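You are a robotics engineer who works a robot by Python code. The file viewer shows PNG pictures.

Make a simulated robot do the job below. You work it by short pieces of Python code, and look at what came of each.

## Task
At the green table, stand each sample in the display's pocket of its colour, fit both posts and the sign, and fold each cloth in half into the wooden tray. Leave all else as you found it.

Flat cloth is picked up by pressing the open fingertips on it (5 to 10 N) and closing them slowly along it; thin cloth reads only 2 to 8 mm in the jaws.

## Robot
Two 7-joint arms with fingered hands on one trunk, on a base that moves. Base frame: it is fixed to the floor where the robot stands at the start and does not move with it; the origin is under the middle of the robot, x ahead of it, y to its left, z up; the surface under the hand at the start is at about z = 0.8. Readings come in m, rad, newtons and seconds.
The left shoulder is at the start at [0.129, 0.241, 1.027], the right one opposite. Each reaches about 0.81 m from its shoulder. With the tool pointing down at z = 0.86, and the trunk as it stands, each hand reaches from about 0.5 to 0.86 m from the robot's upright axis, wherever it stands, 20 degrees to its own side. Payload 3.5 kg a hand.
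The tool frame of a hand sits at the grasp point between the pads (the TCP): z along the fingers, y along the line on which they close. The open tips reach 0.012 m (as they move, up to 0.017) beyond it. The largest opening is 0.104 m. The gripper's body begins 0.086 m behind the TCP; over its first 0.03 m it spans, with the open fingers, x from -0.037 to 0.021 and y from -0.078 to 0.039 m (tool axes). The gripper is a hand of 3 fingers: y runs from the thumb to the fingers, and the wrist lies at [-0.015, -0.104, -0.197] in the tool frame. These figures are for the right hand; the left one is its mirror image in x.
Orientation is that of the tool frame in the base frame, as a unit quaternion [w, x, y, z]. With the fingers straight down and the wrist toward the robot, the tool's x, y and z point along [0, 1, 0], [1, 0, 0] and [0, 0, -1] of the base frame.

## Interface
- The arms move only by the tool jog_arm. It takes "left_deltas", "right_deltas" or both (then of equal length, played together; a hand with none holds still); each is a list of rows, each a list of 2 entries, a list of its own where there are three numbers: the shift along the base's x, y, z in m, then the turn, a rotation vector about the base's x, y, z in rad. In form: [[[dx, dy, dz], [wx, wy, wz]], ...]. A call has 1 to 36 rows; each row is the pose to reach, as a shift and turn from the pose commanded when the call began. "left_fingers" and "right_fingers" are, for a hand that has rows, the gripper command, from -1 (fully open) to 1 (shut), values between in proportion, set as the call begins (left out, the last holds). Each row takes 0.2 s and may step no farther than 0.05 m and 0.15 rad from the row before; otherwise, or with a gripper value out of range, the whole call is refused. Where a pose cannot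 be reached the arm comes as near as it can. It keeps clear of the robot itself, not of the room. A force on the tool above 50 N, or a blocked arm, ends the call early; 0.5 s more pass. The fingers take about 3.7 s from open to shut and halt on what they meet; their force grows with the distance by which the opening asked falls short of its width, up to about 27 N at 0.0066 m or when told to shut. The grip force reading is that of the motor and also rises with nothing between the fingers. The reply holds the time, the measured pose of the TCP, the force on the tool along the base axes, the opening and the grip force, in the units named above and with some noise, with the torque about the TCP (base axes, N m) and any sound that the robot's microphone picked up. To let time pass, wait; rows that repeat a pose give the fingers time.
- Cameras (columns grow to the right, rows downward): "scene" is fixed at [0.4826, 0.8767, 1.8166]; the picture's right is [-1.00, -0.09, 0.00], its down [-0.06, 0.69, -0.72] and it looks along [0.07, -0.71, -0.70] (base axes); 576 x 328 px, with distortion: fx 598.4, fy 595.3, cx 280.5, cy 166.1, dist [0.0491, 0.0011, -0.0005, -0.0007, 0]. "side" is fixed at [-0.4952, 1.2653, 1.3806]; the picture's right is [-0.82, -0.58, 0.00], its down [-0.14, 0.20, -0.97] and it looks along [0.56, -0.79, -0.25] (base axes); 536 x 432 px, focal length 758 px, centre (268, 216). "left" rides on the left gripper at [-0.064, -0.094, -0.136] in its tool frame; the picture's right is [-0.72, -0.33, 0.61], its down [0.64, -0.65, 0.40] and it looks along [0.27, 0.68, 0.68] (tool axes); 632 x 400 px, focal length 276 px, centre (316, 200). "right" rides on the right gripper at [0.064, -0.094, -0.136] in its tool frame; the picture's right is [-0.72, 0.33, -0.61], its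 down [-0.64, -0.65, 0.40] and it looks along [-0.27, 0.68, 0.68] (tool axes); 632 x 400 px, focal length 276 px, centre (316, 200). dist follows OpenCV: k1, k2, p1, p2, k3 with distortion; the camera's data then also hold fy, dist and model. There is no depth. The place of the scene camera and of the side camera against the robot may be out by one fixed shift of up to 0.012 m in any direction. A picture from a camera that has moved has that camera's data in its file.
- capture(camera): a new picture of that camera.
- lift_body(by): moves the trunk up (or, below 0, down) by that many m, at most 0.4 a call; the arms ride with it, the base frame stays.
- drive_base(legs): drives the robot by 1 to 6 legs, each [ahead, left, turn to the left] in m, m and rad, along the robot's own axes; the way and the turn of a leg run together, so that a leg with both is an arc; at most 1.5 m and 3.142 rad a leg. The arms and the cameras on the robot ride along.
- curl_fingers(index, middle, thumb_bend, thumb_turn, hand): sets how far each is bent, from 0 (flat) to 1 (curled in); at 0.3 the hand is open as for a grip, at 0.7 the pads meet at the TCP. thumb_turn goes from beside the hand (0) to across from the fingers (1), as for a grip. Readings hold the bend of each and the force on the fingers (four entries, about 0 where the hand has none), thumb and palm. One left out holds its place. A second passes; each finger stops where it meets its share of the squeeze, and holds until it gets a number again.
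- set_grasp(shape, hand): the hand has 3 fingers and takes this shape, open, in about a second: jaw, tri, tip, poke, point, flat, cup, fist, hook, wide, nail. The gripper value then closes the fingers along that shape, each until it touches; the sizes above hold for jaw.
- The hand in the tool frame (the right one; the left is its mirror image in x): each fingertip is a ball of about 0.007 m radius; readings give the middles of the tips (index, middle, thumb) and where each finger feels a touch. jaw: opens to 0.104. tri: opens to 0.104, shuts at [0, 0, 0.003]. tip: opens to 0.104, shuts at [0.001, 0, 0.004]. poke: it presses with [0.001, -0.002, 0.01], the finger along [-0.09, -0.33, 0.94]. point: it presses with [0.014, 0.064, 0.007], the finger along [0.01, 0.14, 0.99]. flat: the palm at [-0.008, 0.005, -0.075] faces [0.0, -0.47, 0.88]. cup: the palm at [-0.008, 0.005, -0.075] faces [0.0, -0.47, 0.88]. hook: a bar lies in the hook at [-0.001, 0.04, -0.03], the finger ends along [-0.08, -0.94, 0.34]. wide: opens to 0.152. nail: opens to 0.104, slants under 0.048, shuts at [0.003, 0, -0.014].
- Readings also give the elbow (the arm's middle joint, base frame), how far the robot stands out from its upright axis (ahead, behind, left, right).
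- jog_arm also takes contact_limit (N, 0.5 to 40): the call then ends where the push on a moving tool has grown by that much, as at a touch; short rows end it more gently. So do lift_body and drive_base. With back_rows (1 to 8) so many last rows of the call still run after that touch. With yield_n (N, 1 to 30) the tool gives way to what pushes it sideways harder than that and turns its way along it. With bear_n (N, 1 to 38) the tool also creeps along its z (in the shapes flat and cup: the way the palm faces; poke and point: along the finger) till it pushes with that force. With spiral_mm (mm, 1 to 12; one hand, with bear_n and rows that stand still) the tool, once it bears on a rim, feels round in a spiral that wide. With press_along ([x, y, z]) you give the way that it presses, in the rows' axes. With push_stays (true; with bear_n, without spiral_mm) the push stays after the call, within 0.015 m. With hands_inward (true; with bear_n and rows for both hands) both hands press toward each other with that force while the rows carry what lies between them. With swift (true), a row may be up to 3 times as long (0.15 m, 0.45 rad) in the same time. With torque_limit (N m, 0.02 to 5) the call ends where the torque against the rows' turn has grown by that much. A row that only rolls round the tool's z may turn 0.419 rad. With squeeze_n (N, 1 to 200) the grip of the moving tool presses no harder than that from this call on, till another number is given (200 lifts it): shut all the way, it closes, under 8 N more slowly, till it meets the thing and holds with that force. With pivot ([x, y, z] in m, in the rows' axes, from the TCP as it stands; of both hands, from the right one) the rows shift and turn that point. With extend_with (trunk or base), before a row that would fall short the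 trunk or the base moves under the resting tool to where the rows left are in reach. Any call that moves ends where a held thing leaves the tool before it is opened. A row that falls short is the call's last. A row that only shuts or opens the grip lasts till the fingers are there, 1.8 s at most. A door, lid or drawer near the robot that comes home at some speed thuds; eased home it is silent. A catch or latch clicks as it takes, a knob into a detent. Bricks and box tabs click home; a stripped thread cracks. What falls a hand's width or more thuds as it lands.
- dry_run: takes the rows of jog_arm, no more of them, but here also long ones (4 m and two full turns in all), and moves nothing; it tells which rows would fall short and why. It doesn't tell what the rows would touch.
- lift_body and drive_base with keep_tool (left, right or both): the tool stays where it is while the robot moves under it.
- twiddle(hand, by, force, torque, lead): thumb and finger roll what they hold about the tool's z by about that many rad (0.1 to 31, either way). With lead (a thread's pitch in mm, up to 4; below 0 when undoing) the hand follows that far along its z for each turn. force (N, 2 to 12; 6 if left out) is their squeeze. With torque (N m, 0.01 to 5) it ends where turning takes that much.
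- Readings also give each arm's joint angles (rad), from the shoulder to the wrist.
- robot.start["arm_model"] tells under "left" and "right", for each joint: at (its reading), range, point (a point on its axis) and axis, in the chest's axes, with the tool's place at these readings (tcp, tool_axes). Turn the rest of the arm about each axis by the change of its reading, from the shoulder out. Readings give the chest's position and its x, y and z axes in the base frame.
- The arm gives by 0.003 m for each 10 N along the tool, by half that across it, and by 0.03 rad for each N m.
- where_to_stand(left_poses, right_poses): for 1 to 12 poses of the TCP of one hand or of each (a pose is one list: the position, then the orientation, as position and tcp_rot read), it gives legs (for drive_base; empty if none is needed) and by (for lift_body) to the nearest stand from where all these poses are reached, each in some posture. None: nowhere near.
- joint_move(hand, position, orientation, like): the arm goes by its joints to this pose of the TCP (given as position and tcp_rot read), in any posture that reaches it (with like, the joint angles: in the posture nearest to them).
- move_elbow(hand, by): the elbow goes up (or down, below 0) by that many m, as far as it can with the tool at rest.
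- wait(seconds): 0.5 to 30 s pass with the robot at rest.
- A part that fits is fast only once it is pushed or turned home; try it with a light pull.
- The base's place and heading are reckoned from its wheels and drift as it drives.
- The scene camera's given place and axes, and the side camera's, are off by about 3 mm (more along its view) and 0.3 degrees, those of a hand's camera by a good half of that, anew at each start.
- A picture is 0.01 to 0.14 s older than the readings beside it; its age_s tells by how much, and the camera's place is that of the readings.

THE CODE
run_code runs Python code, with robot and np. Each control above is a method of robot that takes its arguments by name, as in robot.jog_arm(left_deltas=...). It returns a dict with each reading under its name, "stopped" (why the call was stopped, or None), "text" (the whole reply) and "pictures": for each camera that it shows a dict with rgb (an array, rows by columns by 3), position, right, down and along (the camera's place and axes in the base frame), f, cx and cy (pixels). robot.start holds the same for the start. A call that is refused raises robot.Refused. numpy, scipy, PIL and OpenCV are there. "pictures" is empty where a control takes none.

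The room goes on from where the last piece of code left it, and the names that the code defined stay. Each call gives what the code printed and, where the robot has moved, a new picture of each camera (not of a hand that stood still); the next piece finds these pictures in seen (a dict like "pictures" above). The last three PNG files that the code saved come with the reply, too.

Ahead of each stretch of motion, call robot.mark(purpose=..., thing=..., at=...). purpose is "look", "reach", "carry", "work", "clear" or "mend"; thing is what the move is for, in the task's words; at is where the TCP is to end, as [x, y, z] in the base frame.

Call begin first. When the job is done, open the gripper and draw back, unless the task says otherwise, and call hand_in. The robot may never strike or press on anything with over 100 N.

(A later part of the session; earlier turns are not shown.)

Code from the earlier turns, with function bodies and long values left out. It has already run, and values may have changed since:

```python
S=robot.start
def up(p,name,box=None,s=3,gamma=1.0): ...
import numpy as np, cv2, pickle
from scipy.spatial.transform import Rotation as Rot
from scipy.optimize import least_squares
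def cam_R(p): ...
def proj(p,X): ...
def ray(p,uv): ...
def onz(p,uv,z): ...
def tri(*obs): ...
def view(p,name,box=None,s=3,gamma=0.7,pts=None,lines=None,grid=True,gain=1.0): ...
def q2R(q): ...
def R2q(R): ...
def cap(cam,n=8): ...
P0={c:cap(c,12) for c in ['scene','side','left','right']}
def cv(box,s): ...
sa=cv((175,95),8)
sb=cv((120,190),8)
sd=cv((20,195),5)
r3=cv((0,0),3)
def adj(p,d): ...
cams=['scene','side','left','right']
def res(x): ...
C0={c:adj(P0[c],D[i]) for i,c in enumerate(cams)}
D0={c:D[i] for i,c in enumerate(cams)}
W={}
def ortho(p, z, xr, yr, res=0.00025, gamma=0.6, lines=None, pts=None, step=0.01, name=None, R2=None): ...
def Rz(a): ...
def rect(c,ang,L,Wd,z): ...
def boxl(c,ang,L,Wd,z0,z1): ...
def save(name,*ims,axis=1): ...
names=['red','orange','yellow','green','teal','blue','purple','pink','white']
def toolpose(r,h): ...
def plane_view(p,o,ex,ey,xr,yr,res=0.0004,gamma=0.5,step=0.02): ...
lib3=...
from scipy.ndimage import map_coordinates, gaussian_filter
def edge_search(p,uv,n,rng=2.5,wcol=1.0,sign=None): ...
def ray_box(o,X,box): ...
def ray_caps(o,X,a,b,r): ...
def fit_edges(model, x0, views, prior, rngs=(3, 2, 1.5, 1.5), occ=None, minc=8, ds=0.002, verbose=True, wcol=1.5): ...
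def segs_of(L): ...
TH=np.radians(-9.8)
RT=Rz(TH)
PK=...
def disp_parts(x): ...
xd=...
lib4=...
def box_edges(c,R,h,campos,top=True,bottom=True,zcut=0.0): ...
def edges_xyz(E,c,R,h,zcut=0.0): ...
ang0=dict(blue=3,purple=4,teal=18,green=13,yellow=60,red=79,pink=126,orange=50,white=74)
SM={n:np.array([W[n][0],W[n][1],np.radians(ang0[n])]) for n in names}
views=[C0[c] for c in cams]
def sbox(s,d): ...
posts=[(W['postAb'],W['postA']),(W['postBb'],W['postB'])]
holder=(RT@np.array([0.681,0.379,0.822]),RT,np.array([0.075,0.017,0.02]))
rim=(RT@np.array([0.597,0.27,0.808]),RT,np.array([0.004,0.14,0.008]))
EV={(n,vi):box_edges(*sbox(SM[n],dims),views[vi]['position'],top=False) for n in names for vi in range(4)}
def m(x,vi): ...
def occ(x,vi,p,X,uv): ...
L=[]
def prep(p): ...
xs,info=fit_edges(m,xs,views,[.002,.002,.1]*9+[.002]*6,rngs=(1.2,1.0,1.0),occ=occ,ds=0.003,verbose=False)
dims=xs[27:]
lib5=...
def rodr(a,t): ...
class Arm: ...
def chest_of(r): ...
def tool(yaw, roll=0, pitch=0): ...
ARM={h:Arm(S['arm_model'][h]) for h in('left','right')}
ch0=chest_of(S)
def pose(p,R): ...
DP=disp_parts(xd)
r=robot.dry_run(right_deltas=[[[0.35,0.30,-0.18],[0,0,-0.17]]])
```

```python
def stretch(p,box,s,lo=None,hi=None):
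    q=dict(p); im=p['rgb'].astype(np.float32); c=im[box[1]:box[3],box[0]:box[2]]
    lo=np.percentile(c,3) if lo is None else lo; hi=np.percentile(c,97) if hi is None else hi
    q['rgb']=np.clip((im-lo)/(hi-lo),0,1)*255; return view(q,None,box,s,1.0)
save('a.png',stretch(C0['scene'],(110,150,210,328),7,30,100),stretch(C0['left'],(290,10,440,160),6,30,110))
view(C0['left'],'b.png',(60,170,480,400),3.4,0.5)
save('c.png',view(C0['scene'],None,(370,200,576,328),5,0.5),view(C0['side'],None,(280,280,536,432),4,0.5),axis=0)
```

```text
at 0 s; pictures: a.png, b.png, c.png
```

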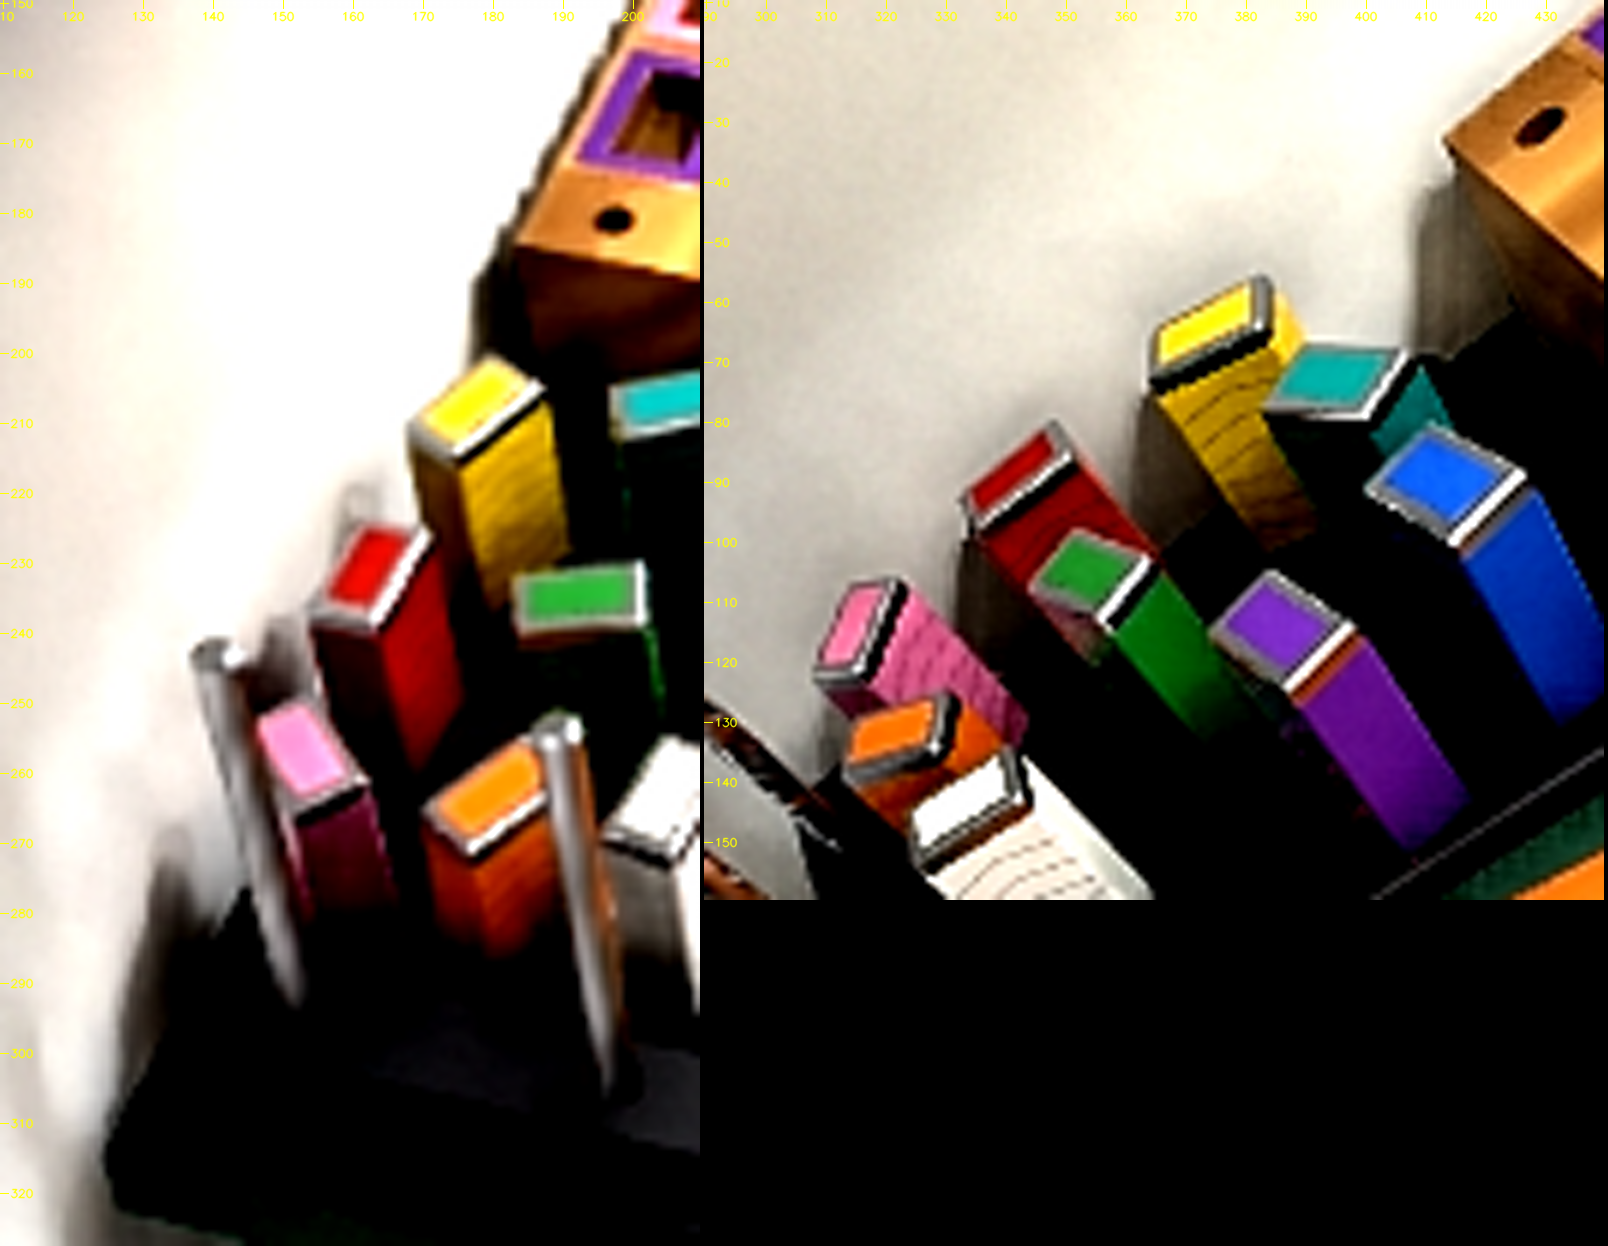

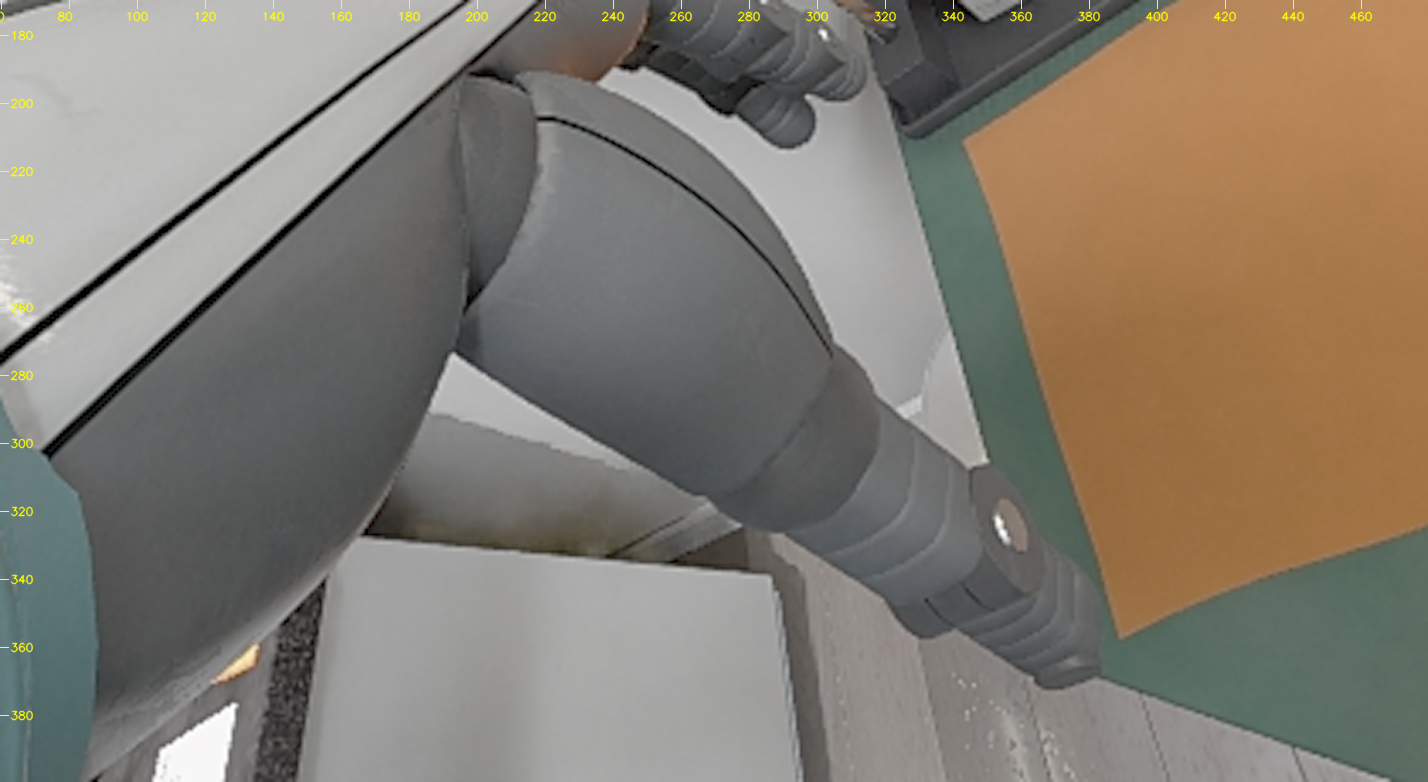

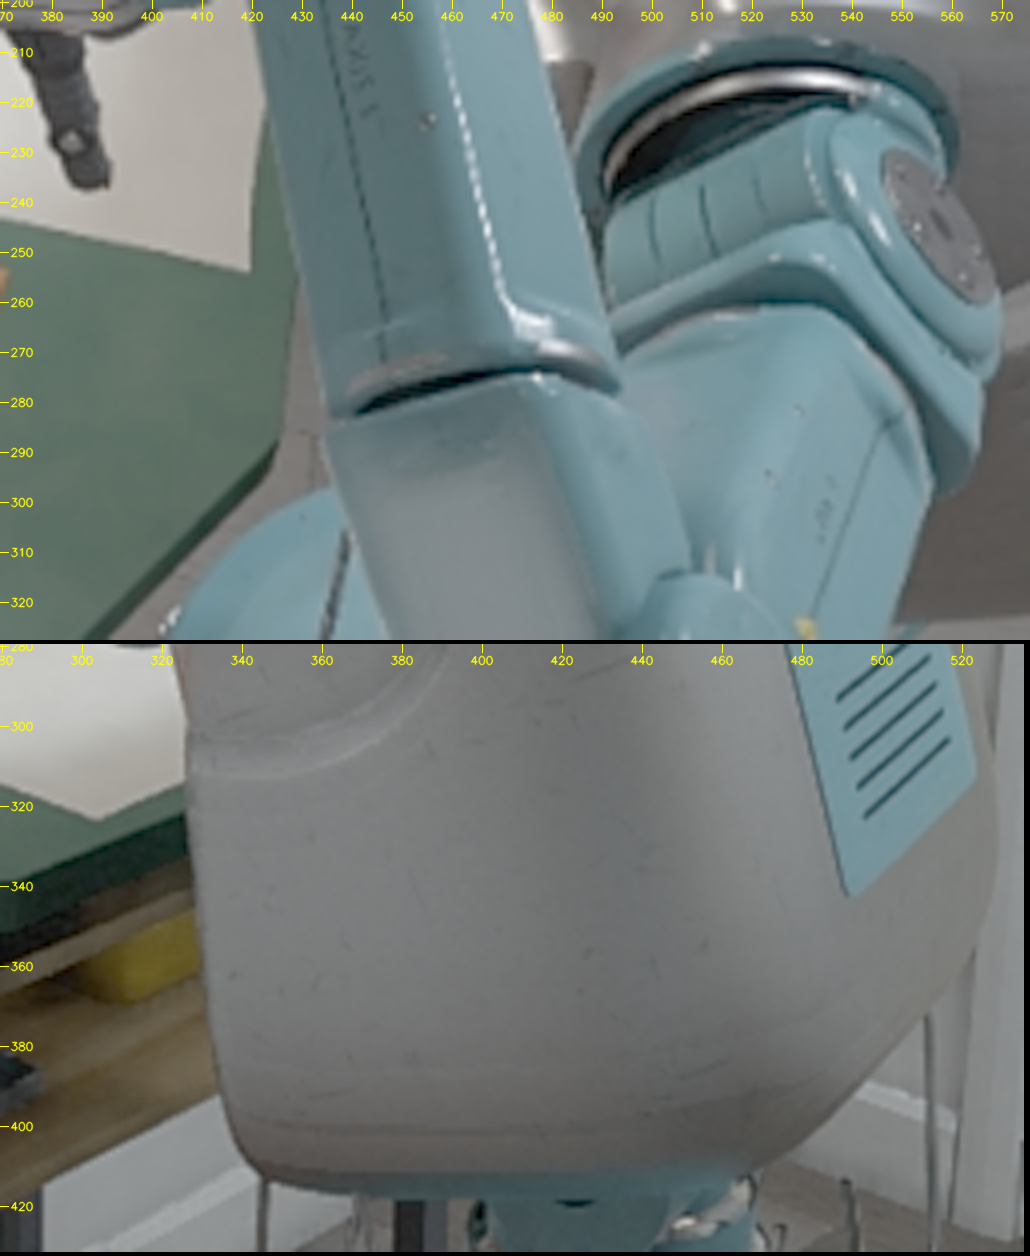

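```python
X,e=tri((C0['scene'],(177,189)),(C0['left'],(408,40.5))); print('shadow',X@RT,e)
X,e=tri((C0['scene'],(133,270)),(C0['side'],(51,268))); print('shadow2',X@RT,e)
for uv in [(257,335),(276,326)]: print('skirt',onz(C0['left'],uv,0)@RT)
for uv in [(300,428),(333,411)]: print('skirt side',onz(C0['side'],uv,0)@RT)
print('table back',onz(C0['left'],(424,62),0.801)@RT,onz(C0['left'],(414,69),0.801)@RT,onz(C0['scene'],sb(42,998),0.801)@RT)
print('table front',[ (onz(C0['scene'],uv,0.801)).round(3) for uv in [(425,287),(429,256),(444.5,112.5),(386,327)]], onz(C0['side'],sd(665,790),0.801))
print('table front T',[ (onz(C0['scene'],uv,0.801)@RT).round(3) for uv in [(425,287),(429,256),(444.5,112.5),(386,327)]], onz(C0['side'],sd(665,790),0.801)@RT)
print('cabinet floor', onz(C0['left'],(288,340),0),onz(C0['left'],(295,398),0))
for y in(0.08,0.12,0.16):
    for uv in[(326,310),(335,395),(345,414)]:
        o,v=ray(C0['side'],uv); print('chest',(o+v*(y-o[1])/v[1]).round(3),end=' ')
    print()
X,e=tri((C0['scene'],sa(1237,338)),(C0['right'],r3(748,968))); print('tray FL top',X@RT,e)
save('a.png',ortho(C0['right'],X[2],(0.44,0.80),(-0.42,-0.1),0.0005,R2=RT,step=0.02),ortho(C0['scene'],X[2],(0.44,0.80),(-0.42,-0.1),0.0005,R2=RT,step=0.02))
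for h in('left','right'):
  for zz in (0.88,):
    for yy in (0,):
        ps=[pose([0.784,0.132,0.88],tool(-100,-30)),pose([0.786,0.198,0.88],tool(-51,-35)),pose([0.714,-0.199,0.93],tool(-100,-30)),pose([0.608,-0.181,0.89],tool(-100,-30))] if h=='left' else [pose([0.784,0.132,0.88],tool(80,30)),pose([0.714,-0.199,0.93],tool(80,30)),pose([0.608,-0.181,0.89],tool(80,30))]
        r=robot.where_to_stand(**{h+'_poses':ps}); print(h,r['text'])
```

```text
shadow [0.7768 0.1259 0.8621] [[0.1, 0.8], [0.2, -1.1]]
shadow2 [0.7842 0.3525 0.852 ] [[-2.9, 4.0], [3.8, -2.0]]
skirt [0.7632 1.4718 0.    ]
skirt [0.7622 1.3189 0.    ]
skirt side [ 0.9113 -0.6104  0.    ]
skirt side [ 0.9065 -0.7838  0.    ]
table back [0.7773 0.1182 0.801 ] [0.7792 0.1385 0.801 ] [0.7774 0.4105 0.801 ]
table front [array([0.253, 0.158, 0.801]), array([0.237, 0.079, 0.801]), array([ 0.154, -0.409,  0.801]), array([0.334, 0.256, 0.801])] [0.4101 0.346  0.801 ]
table front T [array([0.222, 0.199, 0.801]), array([0.221, 0.118, 0.801]), array([ 0.221, -0.377,  0.801]), array([0.286, 0.31 , 0.801])] [0.3452 0.4108 0.801 ]
cabinet floor [0.8704 1.1134 0.    ] [0.6245 1.1574 0.    ]
chest [0.204 0.08  0.844] chest [0.18  0.08  0.671] chest [0.157 0.08  0.637] 
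chest [0.18  0.12  0.862] chest [0.157 0.12  0.695] chest [0.135 0.12  0.662] 
chest [0.157 0.16  0.88 ] chest [0.135 0.16  0.719] chest [0.113 0.16  0.687] 
tray FL top [ 0.4917 -0.1605  0.8369] [[0.5, 0.4], [1.0, -0.8]]
left legs: [[0.075, 0.0, 0.0], [0.0, 0.0, -0.524]]
by: 0.1
right legs: [[0.0, 0.075, 0.0], [0.0, 0.0, 0.524]]
by: 0.0
at 0 s; pictures: scene, side, a.png
```

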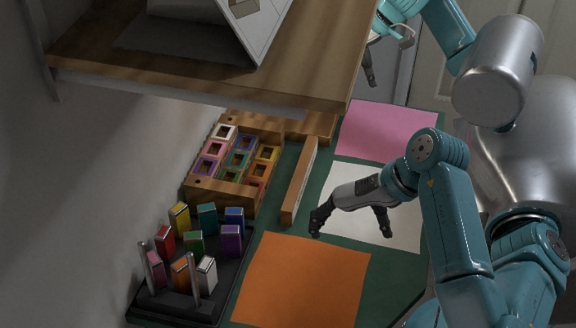

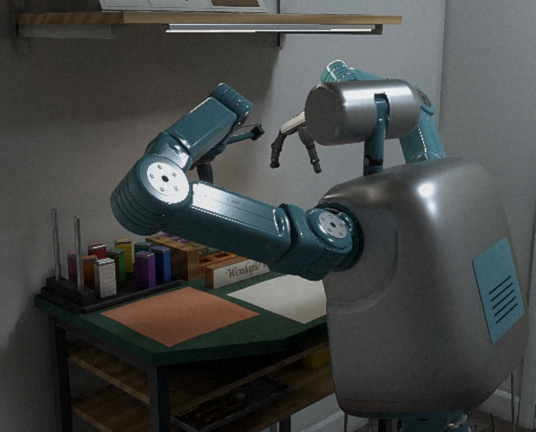

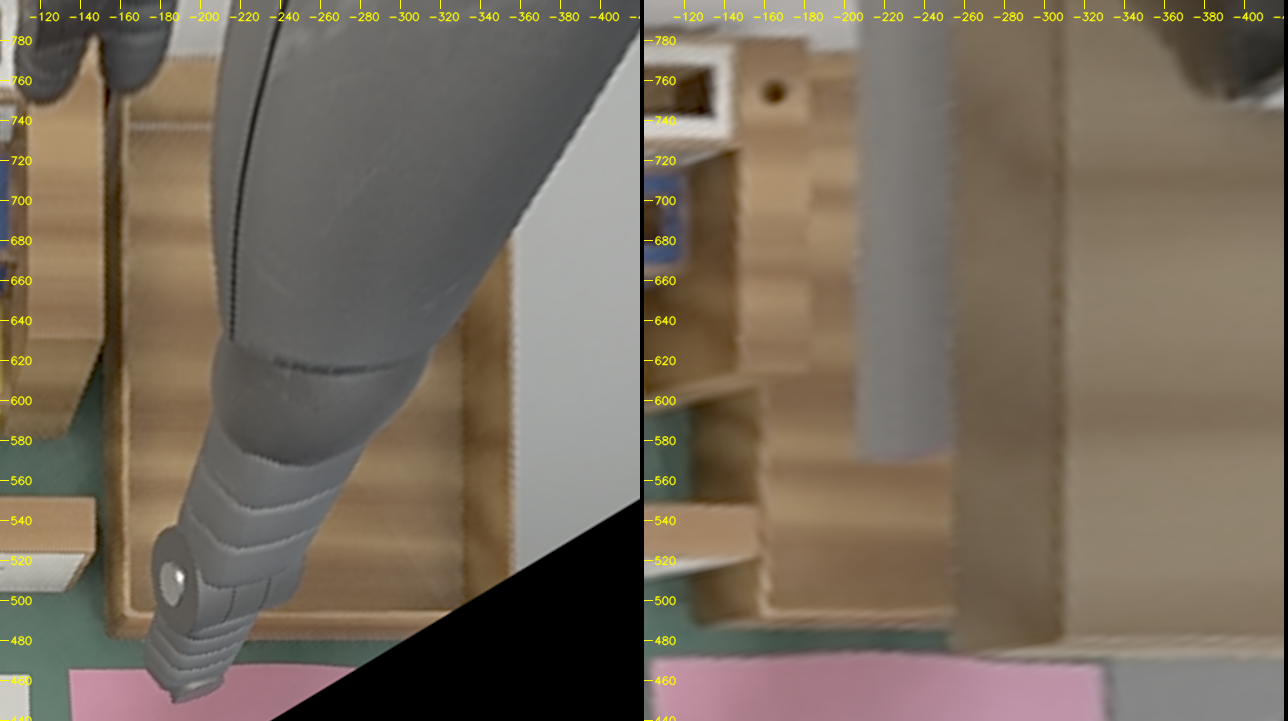

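```python
def chest_at(x,y,hd,ch=ch0): return (np.array([x,y,0])+Rz(np.radians(hd))@ch[0],Rz(np.radians(hd))@ch[1])
rng=np.random.default_rng(0)
def best_ik(h,p,R,ch,n=6):
    A=ARM[h]; best=(-1,None)
    for i in range(n):
        q0=np.clip(A.at+(rng.normal(size=7)*0.5 if i else 0),A.rg[:,0]+.1,A.rg[:,1]-.1)
        for mar in(0.45,0.3,0.15,0.02):
            if mar<=best[0]: break
            q,e=A.ik(np.array(p),R,ch,q0,it=40,mar=mar)
            if e<5e-4: best=(mar,q); break
        if best[0]>=0.45: break
    return best
zt=lambda n:DP[n][0][2]+0.054
plan0=[('purple',5.4,20,80.1),('blue',93.6,0,-9.9),('yellow',56.2,30,80.1),('teal',110.7,0,-9.9),('green',13.4,10,80.1),('orange',50.4,0,80.1),('white',72.8,25,80.1),('red',78.9,25,80.1)]
P=[]
for n,y0,ro,y1 in plan0:
    P+=[(np.r_[SM[n][:2],0.88],tool(y0,ro)),(np.r_[DP[n][0][:2],zt(n)],tool(y1,ro))]
P+=[(np.r_[0.76,0.176,0.875],tool(39,0,13)),(np.r_[0.69,-0.13,0.92],tool(-10,0,13)),(np.r_[0.78,0.249,0.98],tool(40,0,15)),(np.r_[0.706,-0.248,1.05],tool(40,0,15)),(np.r_[0.52,-0.105,0.84],tool(-10,0,10)),(np.r_[0.70,-0.135,1.08],tool(-10,0,10))]
import time
for st in[(0,0.075,30),(0.02,0.15,20),(0.03,0.2,10),(0.04,0.2,25),(0.07,0.28,10),(0.03,0.18,35)]:
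    t=time.time(); ch=chest_at(*st); sh=ch[0]+ch[1]@ARM['right'].pt[1]
    print(st,sh.round(3),[best_ik('right',p,R,ch,4)[0] for p,R in P],round(time.time()-t,1))
```

```text
(0, 0.075, 30) [ 0.232 -0.069  1.027] [0.45, 0.45, 0.45, 0.45, 0.45, 0.3, 0.45, 0.45, 0.45, 0.45, 0.45, 0.45, 0.45, 0.45, 0.45, 0.3, 0.45, 0.3, 0.45, 0.45, -1, 0.15] 0.4
(0.02, 0.15, 20) [ 0.224 -0.032  1.027] [0.45, 0.45, 0.45, 0.45, 0.45, 0.45, 0.45, 0.45, 0.45, 0.45, 0.45, 0.45, 0.45, 0.45, 0.45, 0.3, 0.45, 0.3, 0.45, 0.45, -1, 0.3] 0.3
(0.03, 0.2, 10) [ 0.199 -0.014  1.027] [0.45, 0.45, 0.45, 0.45, 0.45, 0.45, 0.3, 0.45, 0.45, 0.45, 0.45, 0.45, 0.45, 0.45, 0.45, 0.45, 0.45, 0.45, 0.45, 0.45, -1, 0.45] 0.2
(0.04, 0.2, 25) [0.259 0.037 1.027] [0.15, 0.45, 0.45, 0.45, 0.45, 0.3, 0.45, 0.45, 0.45, 0.45, 0.45, 0.45, 0.3, 0.45, 0.45, 0.3, 0.45, 0.3, 0.45, 0.45, -1, 0.15] 0.5
(0.07, 0.28, 10) [0.239 0.066 1.027] [0.3, 0.45, 0.45, 0.45, 0.45, 0.45, 0.3, 0.45, 0.45, 0.45, 0.45, 0.45, 0.45, 0.45, 0.45, 0.45, 0.45, 0.45, 0.45, -1, -1, 0.45] 0.4
(0.03, 0.18, 35) [0.274 0.057 1.027] [0.15, 0.45, 0.45, 0.3, 0.45, 0.15, 0.45, 0.45, 0.45, 0.45, 0.45, 0.45, 0.3, 0.45, 0.45, 0.3, 0.45, 0.3, 0.45, 0.45, -1, 0.45] 0.4
at 0 s; pictures: none, as the robot has not moved
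```

```python
LAST={}
def rep(r,hs=('right',)):
    global R_
    R_=r
    print('t',r.get('t'),'stopped',r.get('stopped'))
    for h in hs:
        if h+'_position' in r:
            print(h,'p',r[h+'_position'],'F',r[h+'_wrist_force'],'M',r[h+'_moment'],'w',r[h+'_grip_width'],'gf',r[h+'_grip_force'],'bend',r[h+'_bend'],'ff',r[h+'_finger forces'])
    extra=[l for l in r['text'].split('\n') if not l.startswith(('left_','right_','t:','trunk travel','robot x','stands out','chest'))]
    if extra: print(' | '.join(extra))
    return r
robot.mark(purpose='reach',thing='samples',at=[0.48,0.11,1.064])
r=robot.drive_base(legs=[[0.037,0.198,0.175]],contact_limit=None) if False else robot.drive_base(legs=[[0.037,0.198,0.175]])
print(r['text']); R_=r
```

```text
t: 1.9
left_position: [0.3896, 0.4898, 1.0408]
left_tcp_rot: [0.0, 0.64, 0.768, 0.0]
left_wrist_force: [-0.1, -0.1, -0.3]
left_moment: [0.01, -0.03, -0.01]
left_grip_width: 0.1038
left_grip_force: 0.2
left_shape: jaw
left_bend: [0.3, 0.3, 0.3, 0.97]
left_finger forces: [0.1, 0.0, 0.0, 0.0, 0.0, 0.1]
left_fingertips: [[-0.0057, 0.0579, 0.0029], [0.0113, 0.0589, 0.0042], [0.0003, -0.0594, 0.0026]]
left_joint angles: [2.581, 1.072, -1.396, 2.339, 1.744, -1.71, 1.281]
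left_elbow: [0.181, 0.726, 1.139]
right_position: [0.4806, 0.1085, 1.0637]
right_tcp_rot: [-0.001, 0.639, 0.769, 0.001]
right_wrist_force: [-0.6, -0.3, -0.1]
right_moment: [0.06, -0.1, 0.03]
right_grip_width: 0.1035
right_grip_force: 0.2
right_shape: jaw
right_bend: [0.3, 0.3, 0.3, 0.97]
right_finger forces: [0.0, 0.0, 0.0, 0.0, 0.0, 0.1]
right_fingertips: [[0.0065, 0.058, 0.0032], [-0.0112, 0.0591, 0.0042], [0.0007, -0.0586, 0.0022]]
right_joint angles: [2.628, 0.855, -1.449, 2.197, 1.742, -1.691, 1.36]
right_elbow: [0.384, -0.194, 1.178]
trunk travel left (down, up): [-0.127, 0.627]
robot x, y, heading: [0.0183, 0.1945, 0.191]
stands out: [0.51, 0.24, 0.56, 0.51]
chest position: [0.1274, 0.2162, 1.0329]
chest axes: [[0.9361, 0.1733, -0.3059], [-0.1822, 0.9833, -0.0004], [0.3007, 0.0561, 0.9521]]
at 2 s; pictures: scene, right, left, side
```

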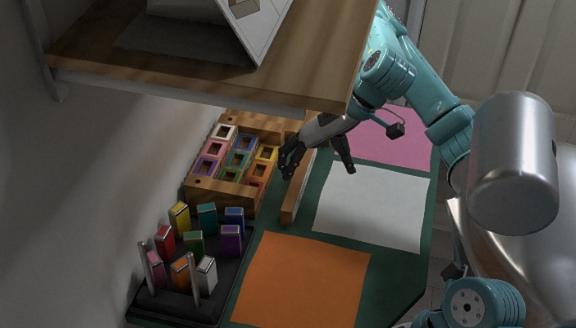

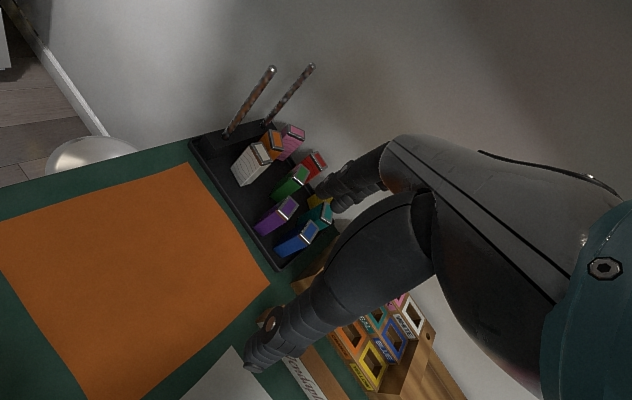

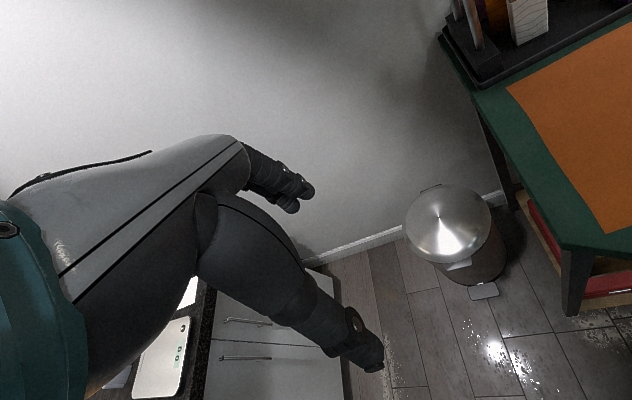

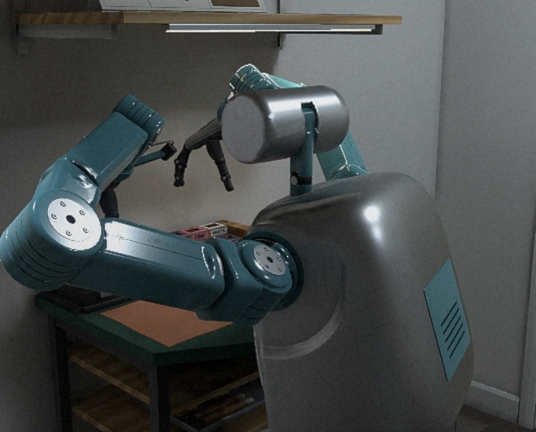

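```python
P1={c:cap(c,8) for c in ['scene','side','left','right']}
def mount_from(p,d):
    Rc=cam_R(p); return np.r_[Rc@d[:3],Rc@d[3:]]
MNT={c:mount_from(P0[c],D0[c]) for c in('left','right')}
ODO=np.zeros(3); OC=np.array([0.65,0.0,0])
def o2w(X,odo=None):
    odo=ODO if odo is None else odo
    return (np.array(X)-OC)@Rz(odo[2]).T+OC+[odo[0],odo[1],0]
def w2o(X,odo=None):
    odo=ODO if odo is None else odo
    return (np.array(X)-OC-[odo[0],odo[1],0])@Rz(odo[2])+OC
def hcam(p,c,mnt=None,odo=None):
    mnt=MNT[c] if mnt is None else mnt; odo=ODO if odo is None else odo
    prep(p); Rc=cam_R(p); q=adj(p,np.r_[Rc.T@mnt[:3],Rc.T@mnt[3:]])
    q['position']=o2w(q['position'],odo)
    for k in('right','down','along'): q[k]=Rz(odo[2])@q[k]
    return q
def fcam(p,c): prep(p); return adj(p,D0[c])
dims=np.array([0.0365,0.0226,0.811,0.8906,0.0291,0.0146])
def world_lines(present=names):
    L=[q for v in disp_parts(xd).values() for q in v[1:]]
    for n in present: L+=boxl(SM[n],SM[n][2],dims[0],dims[1],dims[2],dims[3])
    L+=[np.array(p) for p in posts]+[np.array([W[k] for k in('oBR','oBL','oFL','oFR','oBR')])]
    return L
view(hcam(P1['right'],'right'),'a.png',(170,50,450,400),4,0.6,lines=world_lines())
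view(hcam(P1['left'],'left'),'b.png',(420,0,632,260),4,0.6,lines=world_lines())
pr,Rr=toolpose(R_,'right')
a=plane_view(fcam(P1['scene'],'scene'),pr,Rr[:,1],Rr[:,2],(-0.2,0.1),(-0.3,0.04))
b=plane_view(fcam(P1['side'],'side'),pr,Rr[:,1],Rr[:,2],(-0.2,0.1),(-0.3,0.04))
save('c.png',a,b)
```

```text
at 2 s; pictures: a.png, b.png, c.png
```

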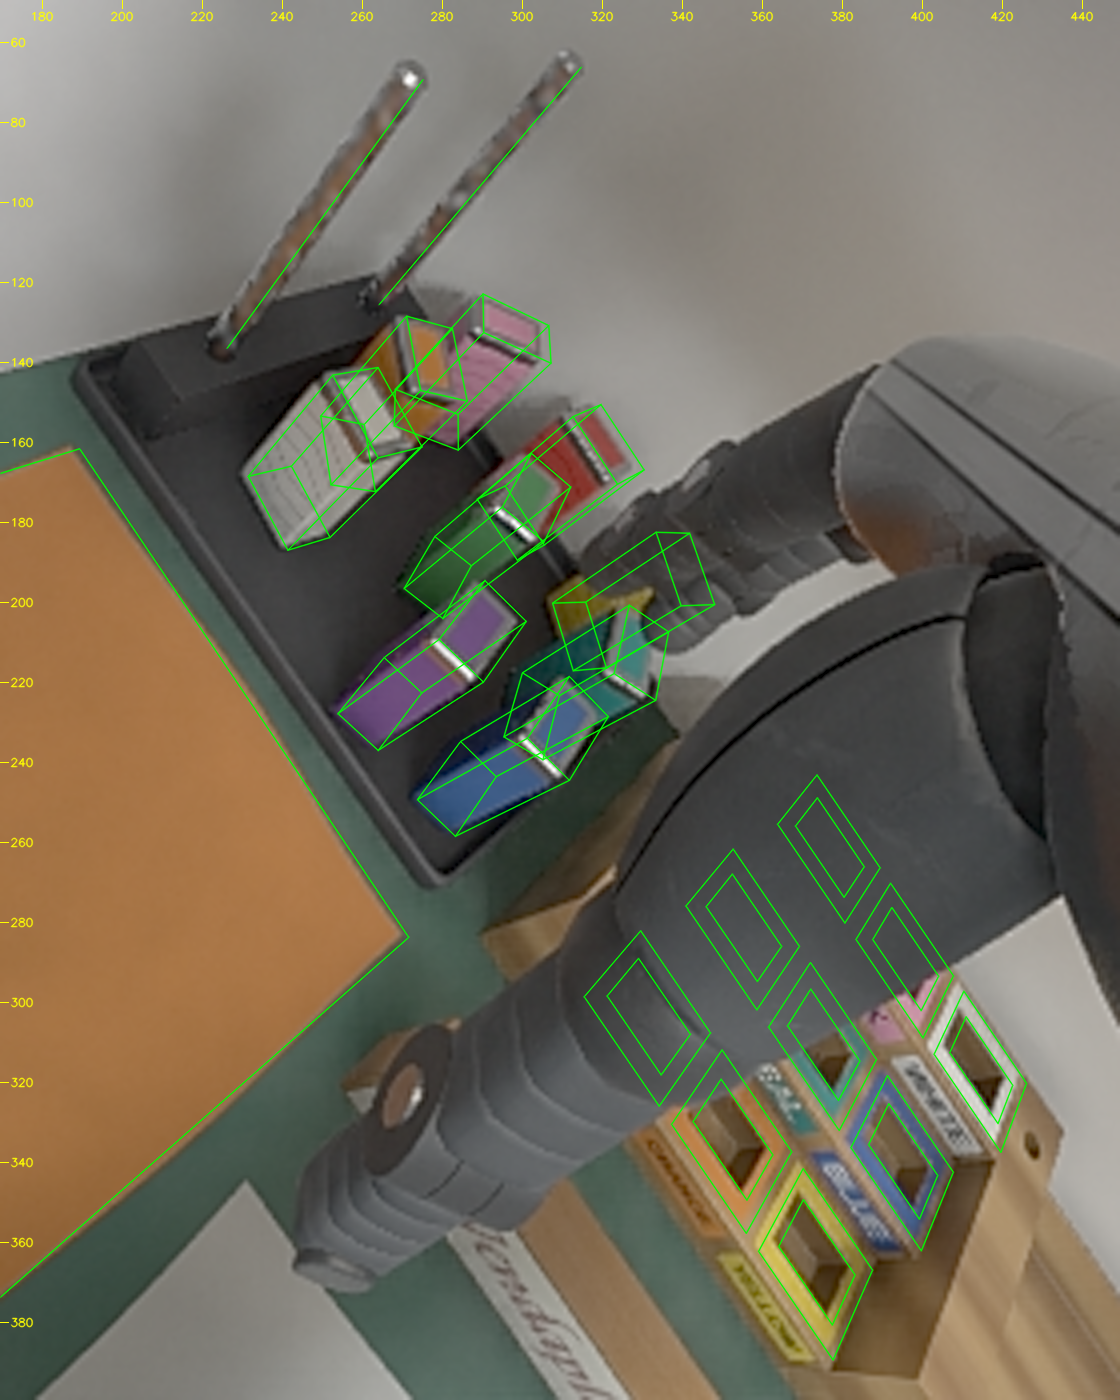

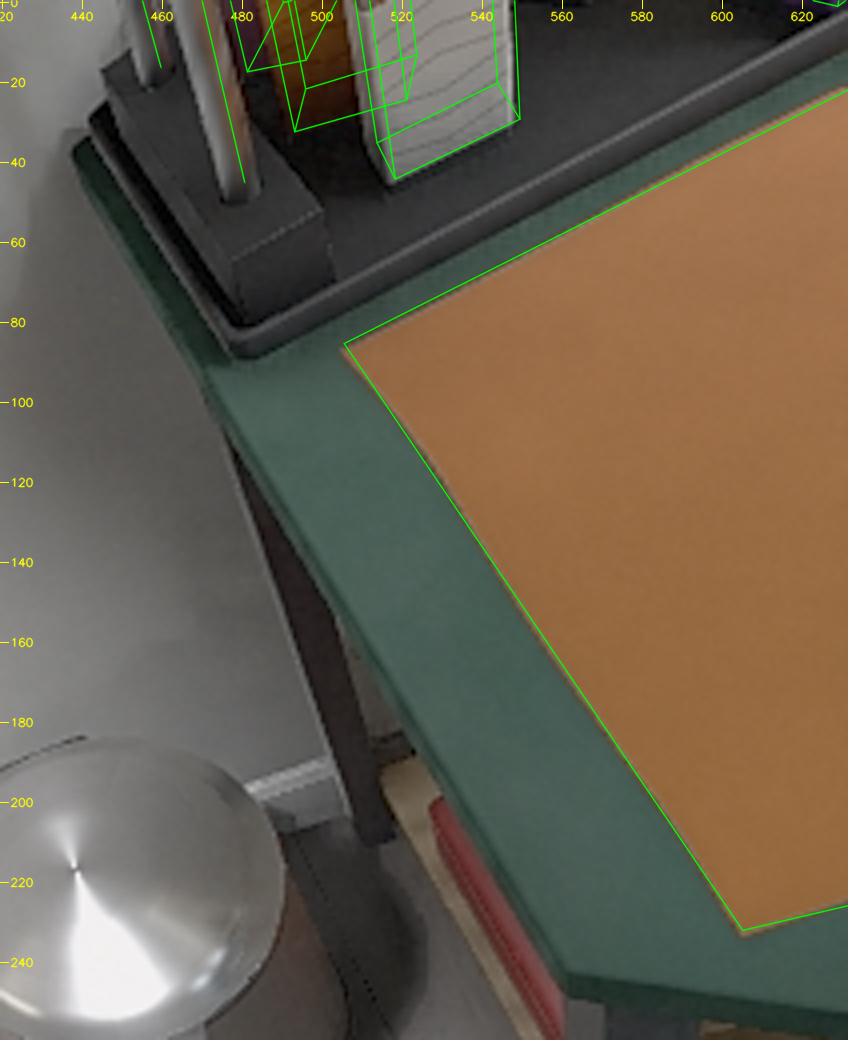

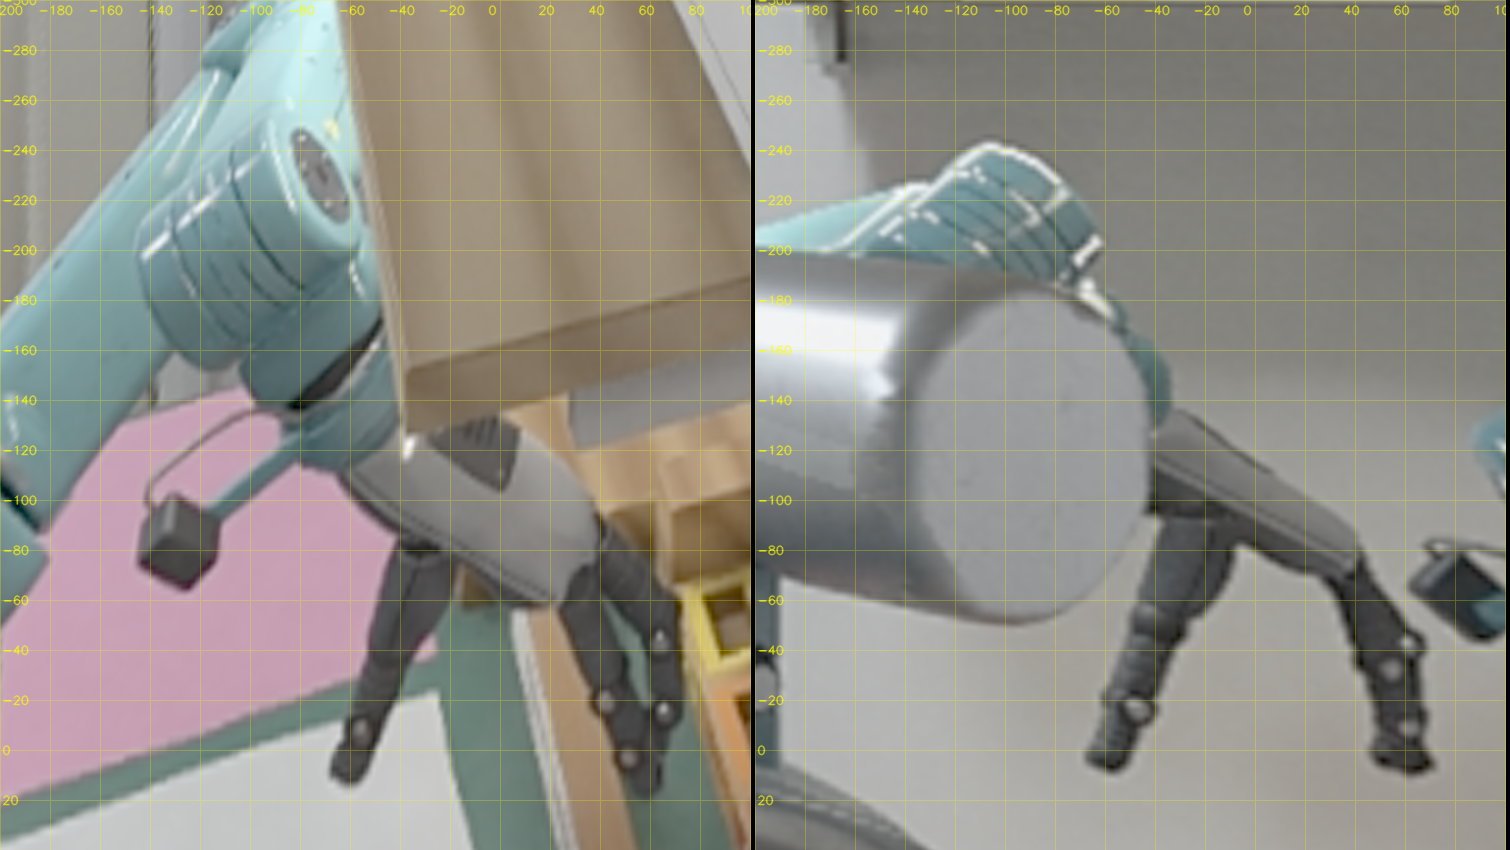

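```python
lib6=r'''
from scipy.spatial.transform import Slerp
def capsule(a,b,r0,r1,n=None):
    a=np.array(a,float); b=np.array(b,float); n=n or max(2,int(np.linalg.norm(b-a)/0.004)+1); t=np.linspace(0,1,n)[:,None]
    return np.c_[a+(b-a)*t,r0+(r1-r0)*t]
FO=dict(index=np.array([[0.012,0.028,-0.070],[0.010,0.046,-0.035],[0.008,0.055,-0.012],[0.0065,0.058,0.0032]]),
        middle=np.array([[-0.014,0.035,-0.076],[-0.013,0.063,-0.040],[-0.012,0.065,-0.012],[-0.0112,0.0591,0.0042]]),
        thumb=np.array([[0.002,-0.022,-0.080],[0.001,-0.038,-0.048],[0.001,-0.051,-0.017],[0.0007,-0.0586,0.0022]]))
FR=dict(index=[.011,.0095,.0085,.007],middle=[.011,.0095,.0085,.007],thumb=[.018,.0115,.0095,.007])
def finger_pts(name,tip):
    J=FO[name]; a=J[3,1:]-J[0,1:]; b=np.array(tip[1:])-J[0,1:]
    an=np.arctan2(b[1],b[0])-np.arctan2(a[1],a[0]); R=np.array([[np.cos(an),-np.sin(an)],[np.sin(an),np.cos(an)]])
    K=J.copy(); K[:,1:]=J[0,1:]+(J[:,1:]-J[0,1:])@R.T; K+=np.array([0,0,.5,1])[:,None]*(np.array(tip)-K[3]); return K
def tips_for(w): return np.array([[0.006,w/2+0.007,0.004],[-0.011,w/2+0.007,0.005],[0,-w/2-0.0075,0.004]])
def hand_spheres(tips,h='right',fingers_only=False):
    tips=np.array(tips,float)*([1,1,1] if h=='right' else [-1,1,1]); out=[]; lab=[]
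    for n,t in zip(('index','middle','thumb'),tips):
        K=finger_pts(n,t)
        for i in range(3): c=capsule(K[i],K[i+1],FR[n][i],FR[n][i+1]); out.append(c); lab+=[n+str(i)]*len(c)
    for x in(-0.016,0,0.012):
        c=capsule([x,0.03,-0.08],[x,-0.04,-0.115],0.013,0.016); out.append(c); lab+=['palm']*len(c)
    if not fingers_only:
        for nm,c in(('flange',capsule([-0.012,-0.058,-0.132],[-0.015,-0.104,-0.197],0.04,0.047)),('cam',capsule([0.064,-0.094,-0.136],[0.062,-0.106,-0.148],0.02,0.02)),('camarm',capsule([0.062,-0.104,-0.146],[0.0,-0.07,-0.145],0.009,0.009))):
            out.append(c); lab+=[nm]*len(c)
    s=np.concatenate(out)
    if h=='left': s[:,0]*=-1
    return s,lab
def sd_box(X,box):
    c,R,h=box; d=np.abs((X-c)@R)-h
    return np.linalg.norm(np.maximum(d,0),axis=1)+np.minimum(d.max(1),0)
def sd_caps(X,a,b,r):
    t=np.clip((X-a)@(b-a)/((b-a)@(b-a)),0,1)[:,None]; return np.linalg.norm(X-a-t*(b-a),axis=1)-r
def smooth_path(p0,R0,wps,step=0.03,astep=0.1,rad=0.04,ease=True,nmin=2):
    P=[np.array(p0,float)]+[np.array(w[0],float) for w in wps]; Rs=[R0]
    for w in wps: Rs.append(Rs[-1] if w[1] is None else w[1])
    V=[np.r_[p,Rot.from_matrix(R@R0.T).as_rotvec()] for p,R in zip(P,Rs)]
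    pts=[V[0]]
    for i in range(1,len(V)-1):
        rr=wps[i-1][2] if len(wps[i-1])>2 else rad
        f=[min(0.5,rr/max(1e-6,np.linalg.norm((V[j]-V[i])[:3]))) for j in(i-1,i+1)]
        a=V[i]+(V[i-1]-V[i])*f[0]; b=V[i]+(V[i+1]-V[i])*f[1]
        for t in np.linspace(0,1,9): pts.append((1-t)**2*a+2*t*(1-t)*V[i]+t*t*b)
    pts.append(V[-1]); pts=np.array(pts); d=np.diff(pts,axis=0)
    s=np.r_[0,np.cumsum(np.maximum(np.linalg.norm(d[:,:3],axis=1)/step,np.linalg.norm(d[:,3:],axis=1)/astep)+1e-9)]
    L=s[-1]
    if ease:
        n=max(nmin,int(np.ceil(L+2))); w=np.minimum(1,np.minimum(np.arange(n)+1,(n-np.arange(n))-0.25)/2.5)
    else: n=max(nmin,int(np.ceil(L-1e-6))); w=np.ones(n)
    if n>36: n=36; w=np.minimum(1,np.minimum(np.arange(n)+1,(n-np.arange(n))-0.25)/2.5) if ease else np.ones(n)
    u=np.cumsum(w)/w.sum()*L
    Q=np.stack([np.interp(u,s,pts[:,k]) for k in range(6)],1)
    return [(q[:3],Rot.from_rotvec(q[3:]).as_matrix()@R0) for q in Q]
'''
open('lib6.py','w').write(lib6); exec(lib6)
def tb(a0,a1,b0,b1,z0,z1): return (RT@np.array([(a0+a1)/2,(b0+b1)/2,(z0+z1)/2]),RT,np.abs([a1-a0,b1-b0,z1-z0])/2)
WALL=0.778
FIX=dict(table=tb(0.221,0.778,-0.38,0.41,0.77,0.801),wall=tb(WALL,1.0,-2,2,0,2.5),shelf=tb(0.385,0.8,-0.45,0.41,1.35,1.42),
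  blockL=tb(0.604,0.765,0.083,0.117,0.8,0.874),blockR=tb(0.604,0.765,-0.1415,-0.107,0.8,0.874),
  tier0=tb(0.604,0.658,-0.107,0.083,0.8,0.830),tier1=tb(0.658,0.712,-0.107,0.083,0.8,0.852),tier2=tb(0.712,0.765,-0.107,0.083,0.8,0.874),
  holder=holder,sign=tb(0.520,0.545,-0.1445,0.1135,0.8,0.8495),
  trayL=tb(0.487,0.772,-0.162,-0.155,0.8,0.837),trayR=tb(0.487,0.772,-0.357,-0.350,0.8,0.837),trayF=tb(0.487,0.494,-0.357,-0.155,0.8,0.837),trayB=tb(0.765,0.772,-0.357,-0.155,0.8,0.837))
SB={n:sbox(SM[n],dims) for n in names}
POSTS={'postA':(W['postAb'],W['postA']),'postB':(W['postBb'],W['postB'])}
def clear(p,R,tips,h='right',skip=(),SBx=None,top=3):
    s,lab=hand_spheres(tips,h); X=p+s[:,:3]@R.T; out=[]
    for n,b in list(FIX.items())+list((SB if SBx is None else SBx).items()):
        if n in skip: continue
        d=sd_box(X,b)-s[:,3]; i=d.argmin(); out.append((round(float(d[i])*1000,1),n,lab[i]))
    for n,(a,b) in POSTS.items():
        if n in skip: continue
        d=sd_caps(X,a,b,0.0055)-s[:,3]; i=d.argmin(); out.append((round(float(d[i])*1000,1),n,lab[i]))
    return sorted(out)[:top]
def hand_occ(p,X,hp,hR,tips,h='right',mar=0.002):
    s,_=hand_spheres(tips,h,fingers_only=True); Cc=hp+s[:,:3]@hR.T; o=np.array(p['position'])
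    d=X-o; L=np.linalg.norm(d,axis=1); d=d/L[:,None]; t=d@(Cc-o).T; d2=((Cc-o)**2).sum(1)[None]-t**2
    return ((d2<(s[:,3]+mar)**2)&(t<L[:,None])&(t>0)).any(1)
def wpose(r,h='right',odo=None):
    odo=ODO if odo is None else odo
    p,R=toolpose(r,h); return o2w(p,odo),Rz(odo[2])@R
def static_segs(campos,SBx,pockets=True):
    s=[]
    if pockets:
        for n,(c,a,b) in DP.items(): s+=segs_of(a)+segs_of(b)
    for n,b in SBx.items():
        s+=edges_xyz(box_edges(*b,campos,top=False),*b,zcut=0.007)
        if (np.array(campos)-b[0])@b[1][:,2]>b[2][2]+0.05:
            s+=segs_of(b[0]+rect([0,0],0,dims[4],dims[5],b[2][2])@b[1].T)
    return s
def static_occ(p,X,SBx):
    o=np.array(p['position']); k=np.zeros(len(X),bool)
    for b in list(SBx.values())+[FIX[n] for n in('blockL','blockR','tier0','tier1','tier2','holder','sign')]+[rim]:
        k|=ray_box(o,X,(b[0],b[1],b[2]-0.0006))
    for a,b in POSTS.values(): k|=ray_caps(o,X,a,b,0.008)
    return k
R1=R_
segs=static_segs(hcam(P1['right'],'right')['position'],SB)
oc=lambda x,vi,p,X,uv: static_occ(p,X,SB)|hand_occ(p,X,*wpose(R1,'right',x[:3]),R1['right_fingertips'],mar=0.004)
x,info=fit_edges(lambda x,vi:segs,[0.0,-0.001,-0.004],[lambda x:hcam(P1['right'],'right',odo=x[:3])],[.004,.004,.02],rngs=(2.5,1.5,1.2),occ=oc)
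ODO=x.copy()
im=view(hcam(P1['right'],'right'),None,(170,50,450,400),4,0.6,lines=world_lines()); save('a.png',im)
pp,RR=wpose(R1); s,_=hand_spheres(R1['right_fingertips'])
def draw_hand(p,pp,RR,tips,box,s_,h='right',gamma=0.55):
    im=view(p,None,box,s_,gamma); s,_=hand_spheres(tips,h); X=pp+s[:,:3]@RR.T; uv=proj(p,X); z=(X-p['position'])@p['along']; mk=np.zeros(im.shape[:2],np.uint8)
    for u,zz,r in zip(uv,z,s[:,3]):
        if zz>0.03: cv2.circle(mk,(int((u[0]-box[0]+.5)*s_),int((u[1]-box[1]+.5)*s_)),int(p['f']*r/zz*s_),255,-1)
    cs,_=cv2.findContours(mk,cv2.RETR_LIST,cv2.CHAIN_APPROX_NONE); cv2.drawContours(im,cs,-1,(0,255,0),1); return im
save('b.png',draw_hand(fcam(P1['scene'],'scene'),pp,RR,R1['right_fingertips'],(270,40,430,190),5),draw_hand(fcam(P1['side'],'side'),pp,RR,R1['right_fingertips'],(160,55,280,205),5))
save('c.png',draw_hand(hcam(P1['right'],'right'),pp,RR,R1['right_fingertips'],(200,100,632,400),3))
```

```text
fit [ 0.0007 -0.0029 -0.0054] {'n': [1582], 'med': 0.22321784233561784, 'inl': 0.7288242730720607, 'sd': array([0.0001, 0.    , 0.0003])}
at 2 s; pictures: a.png, b.png, c.png
```

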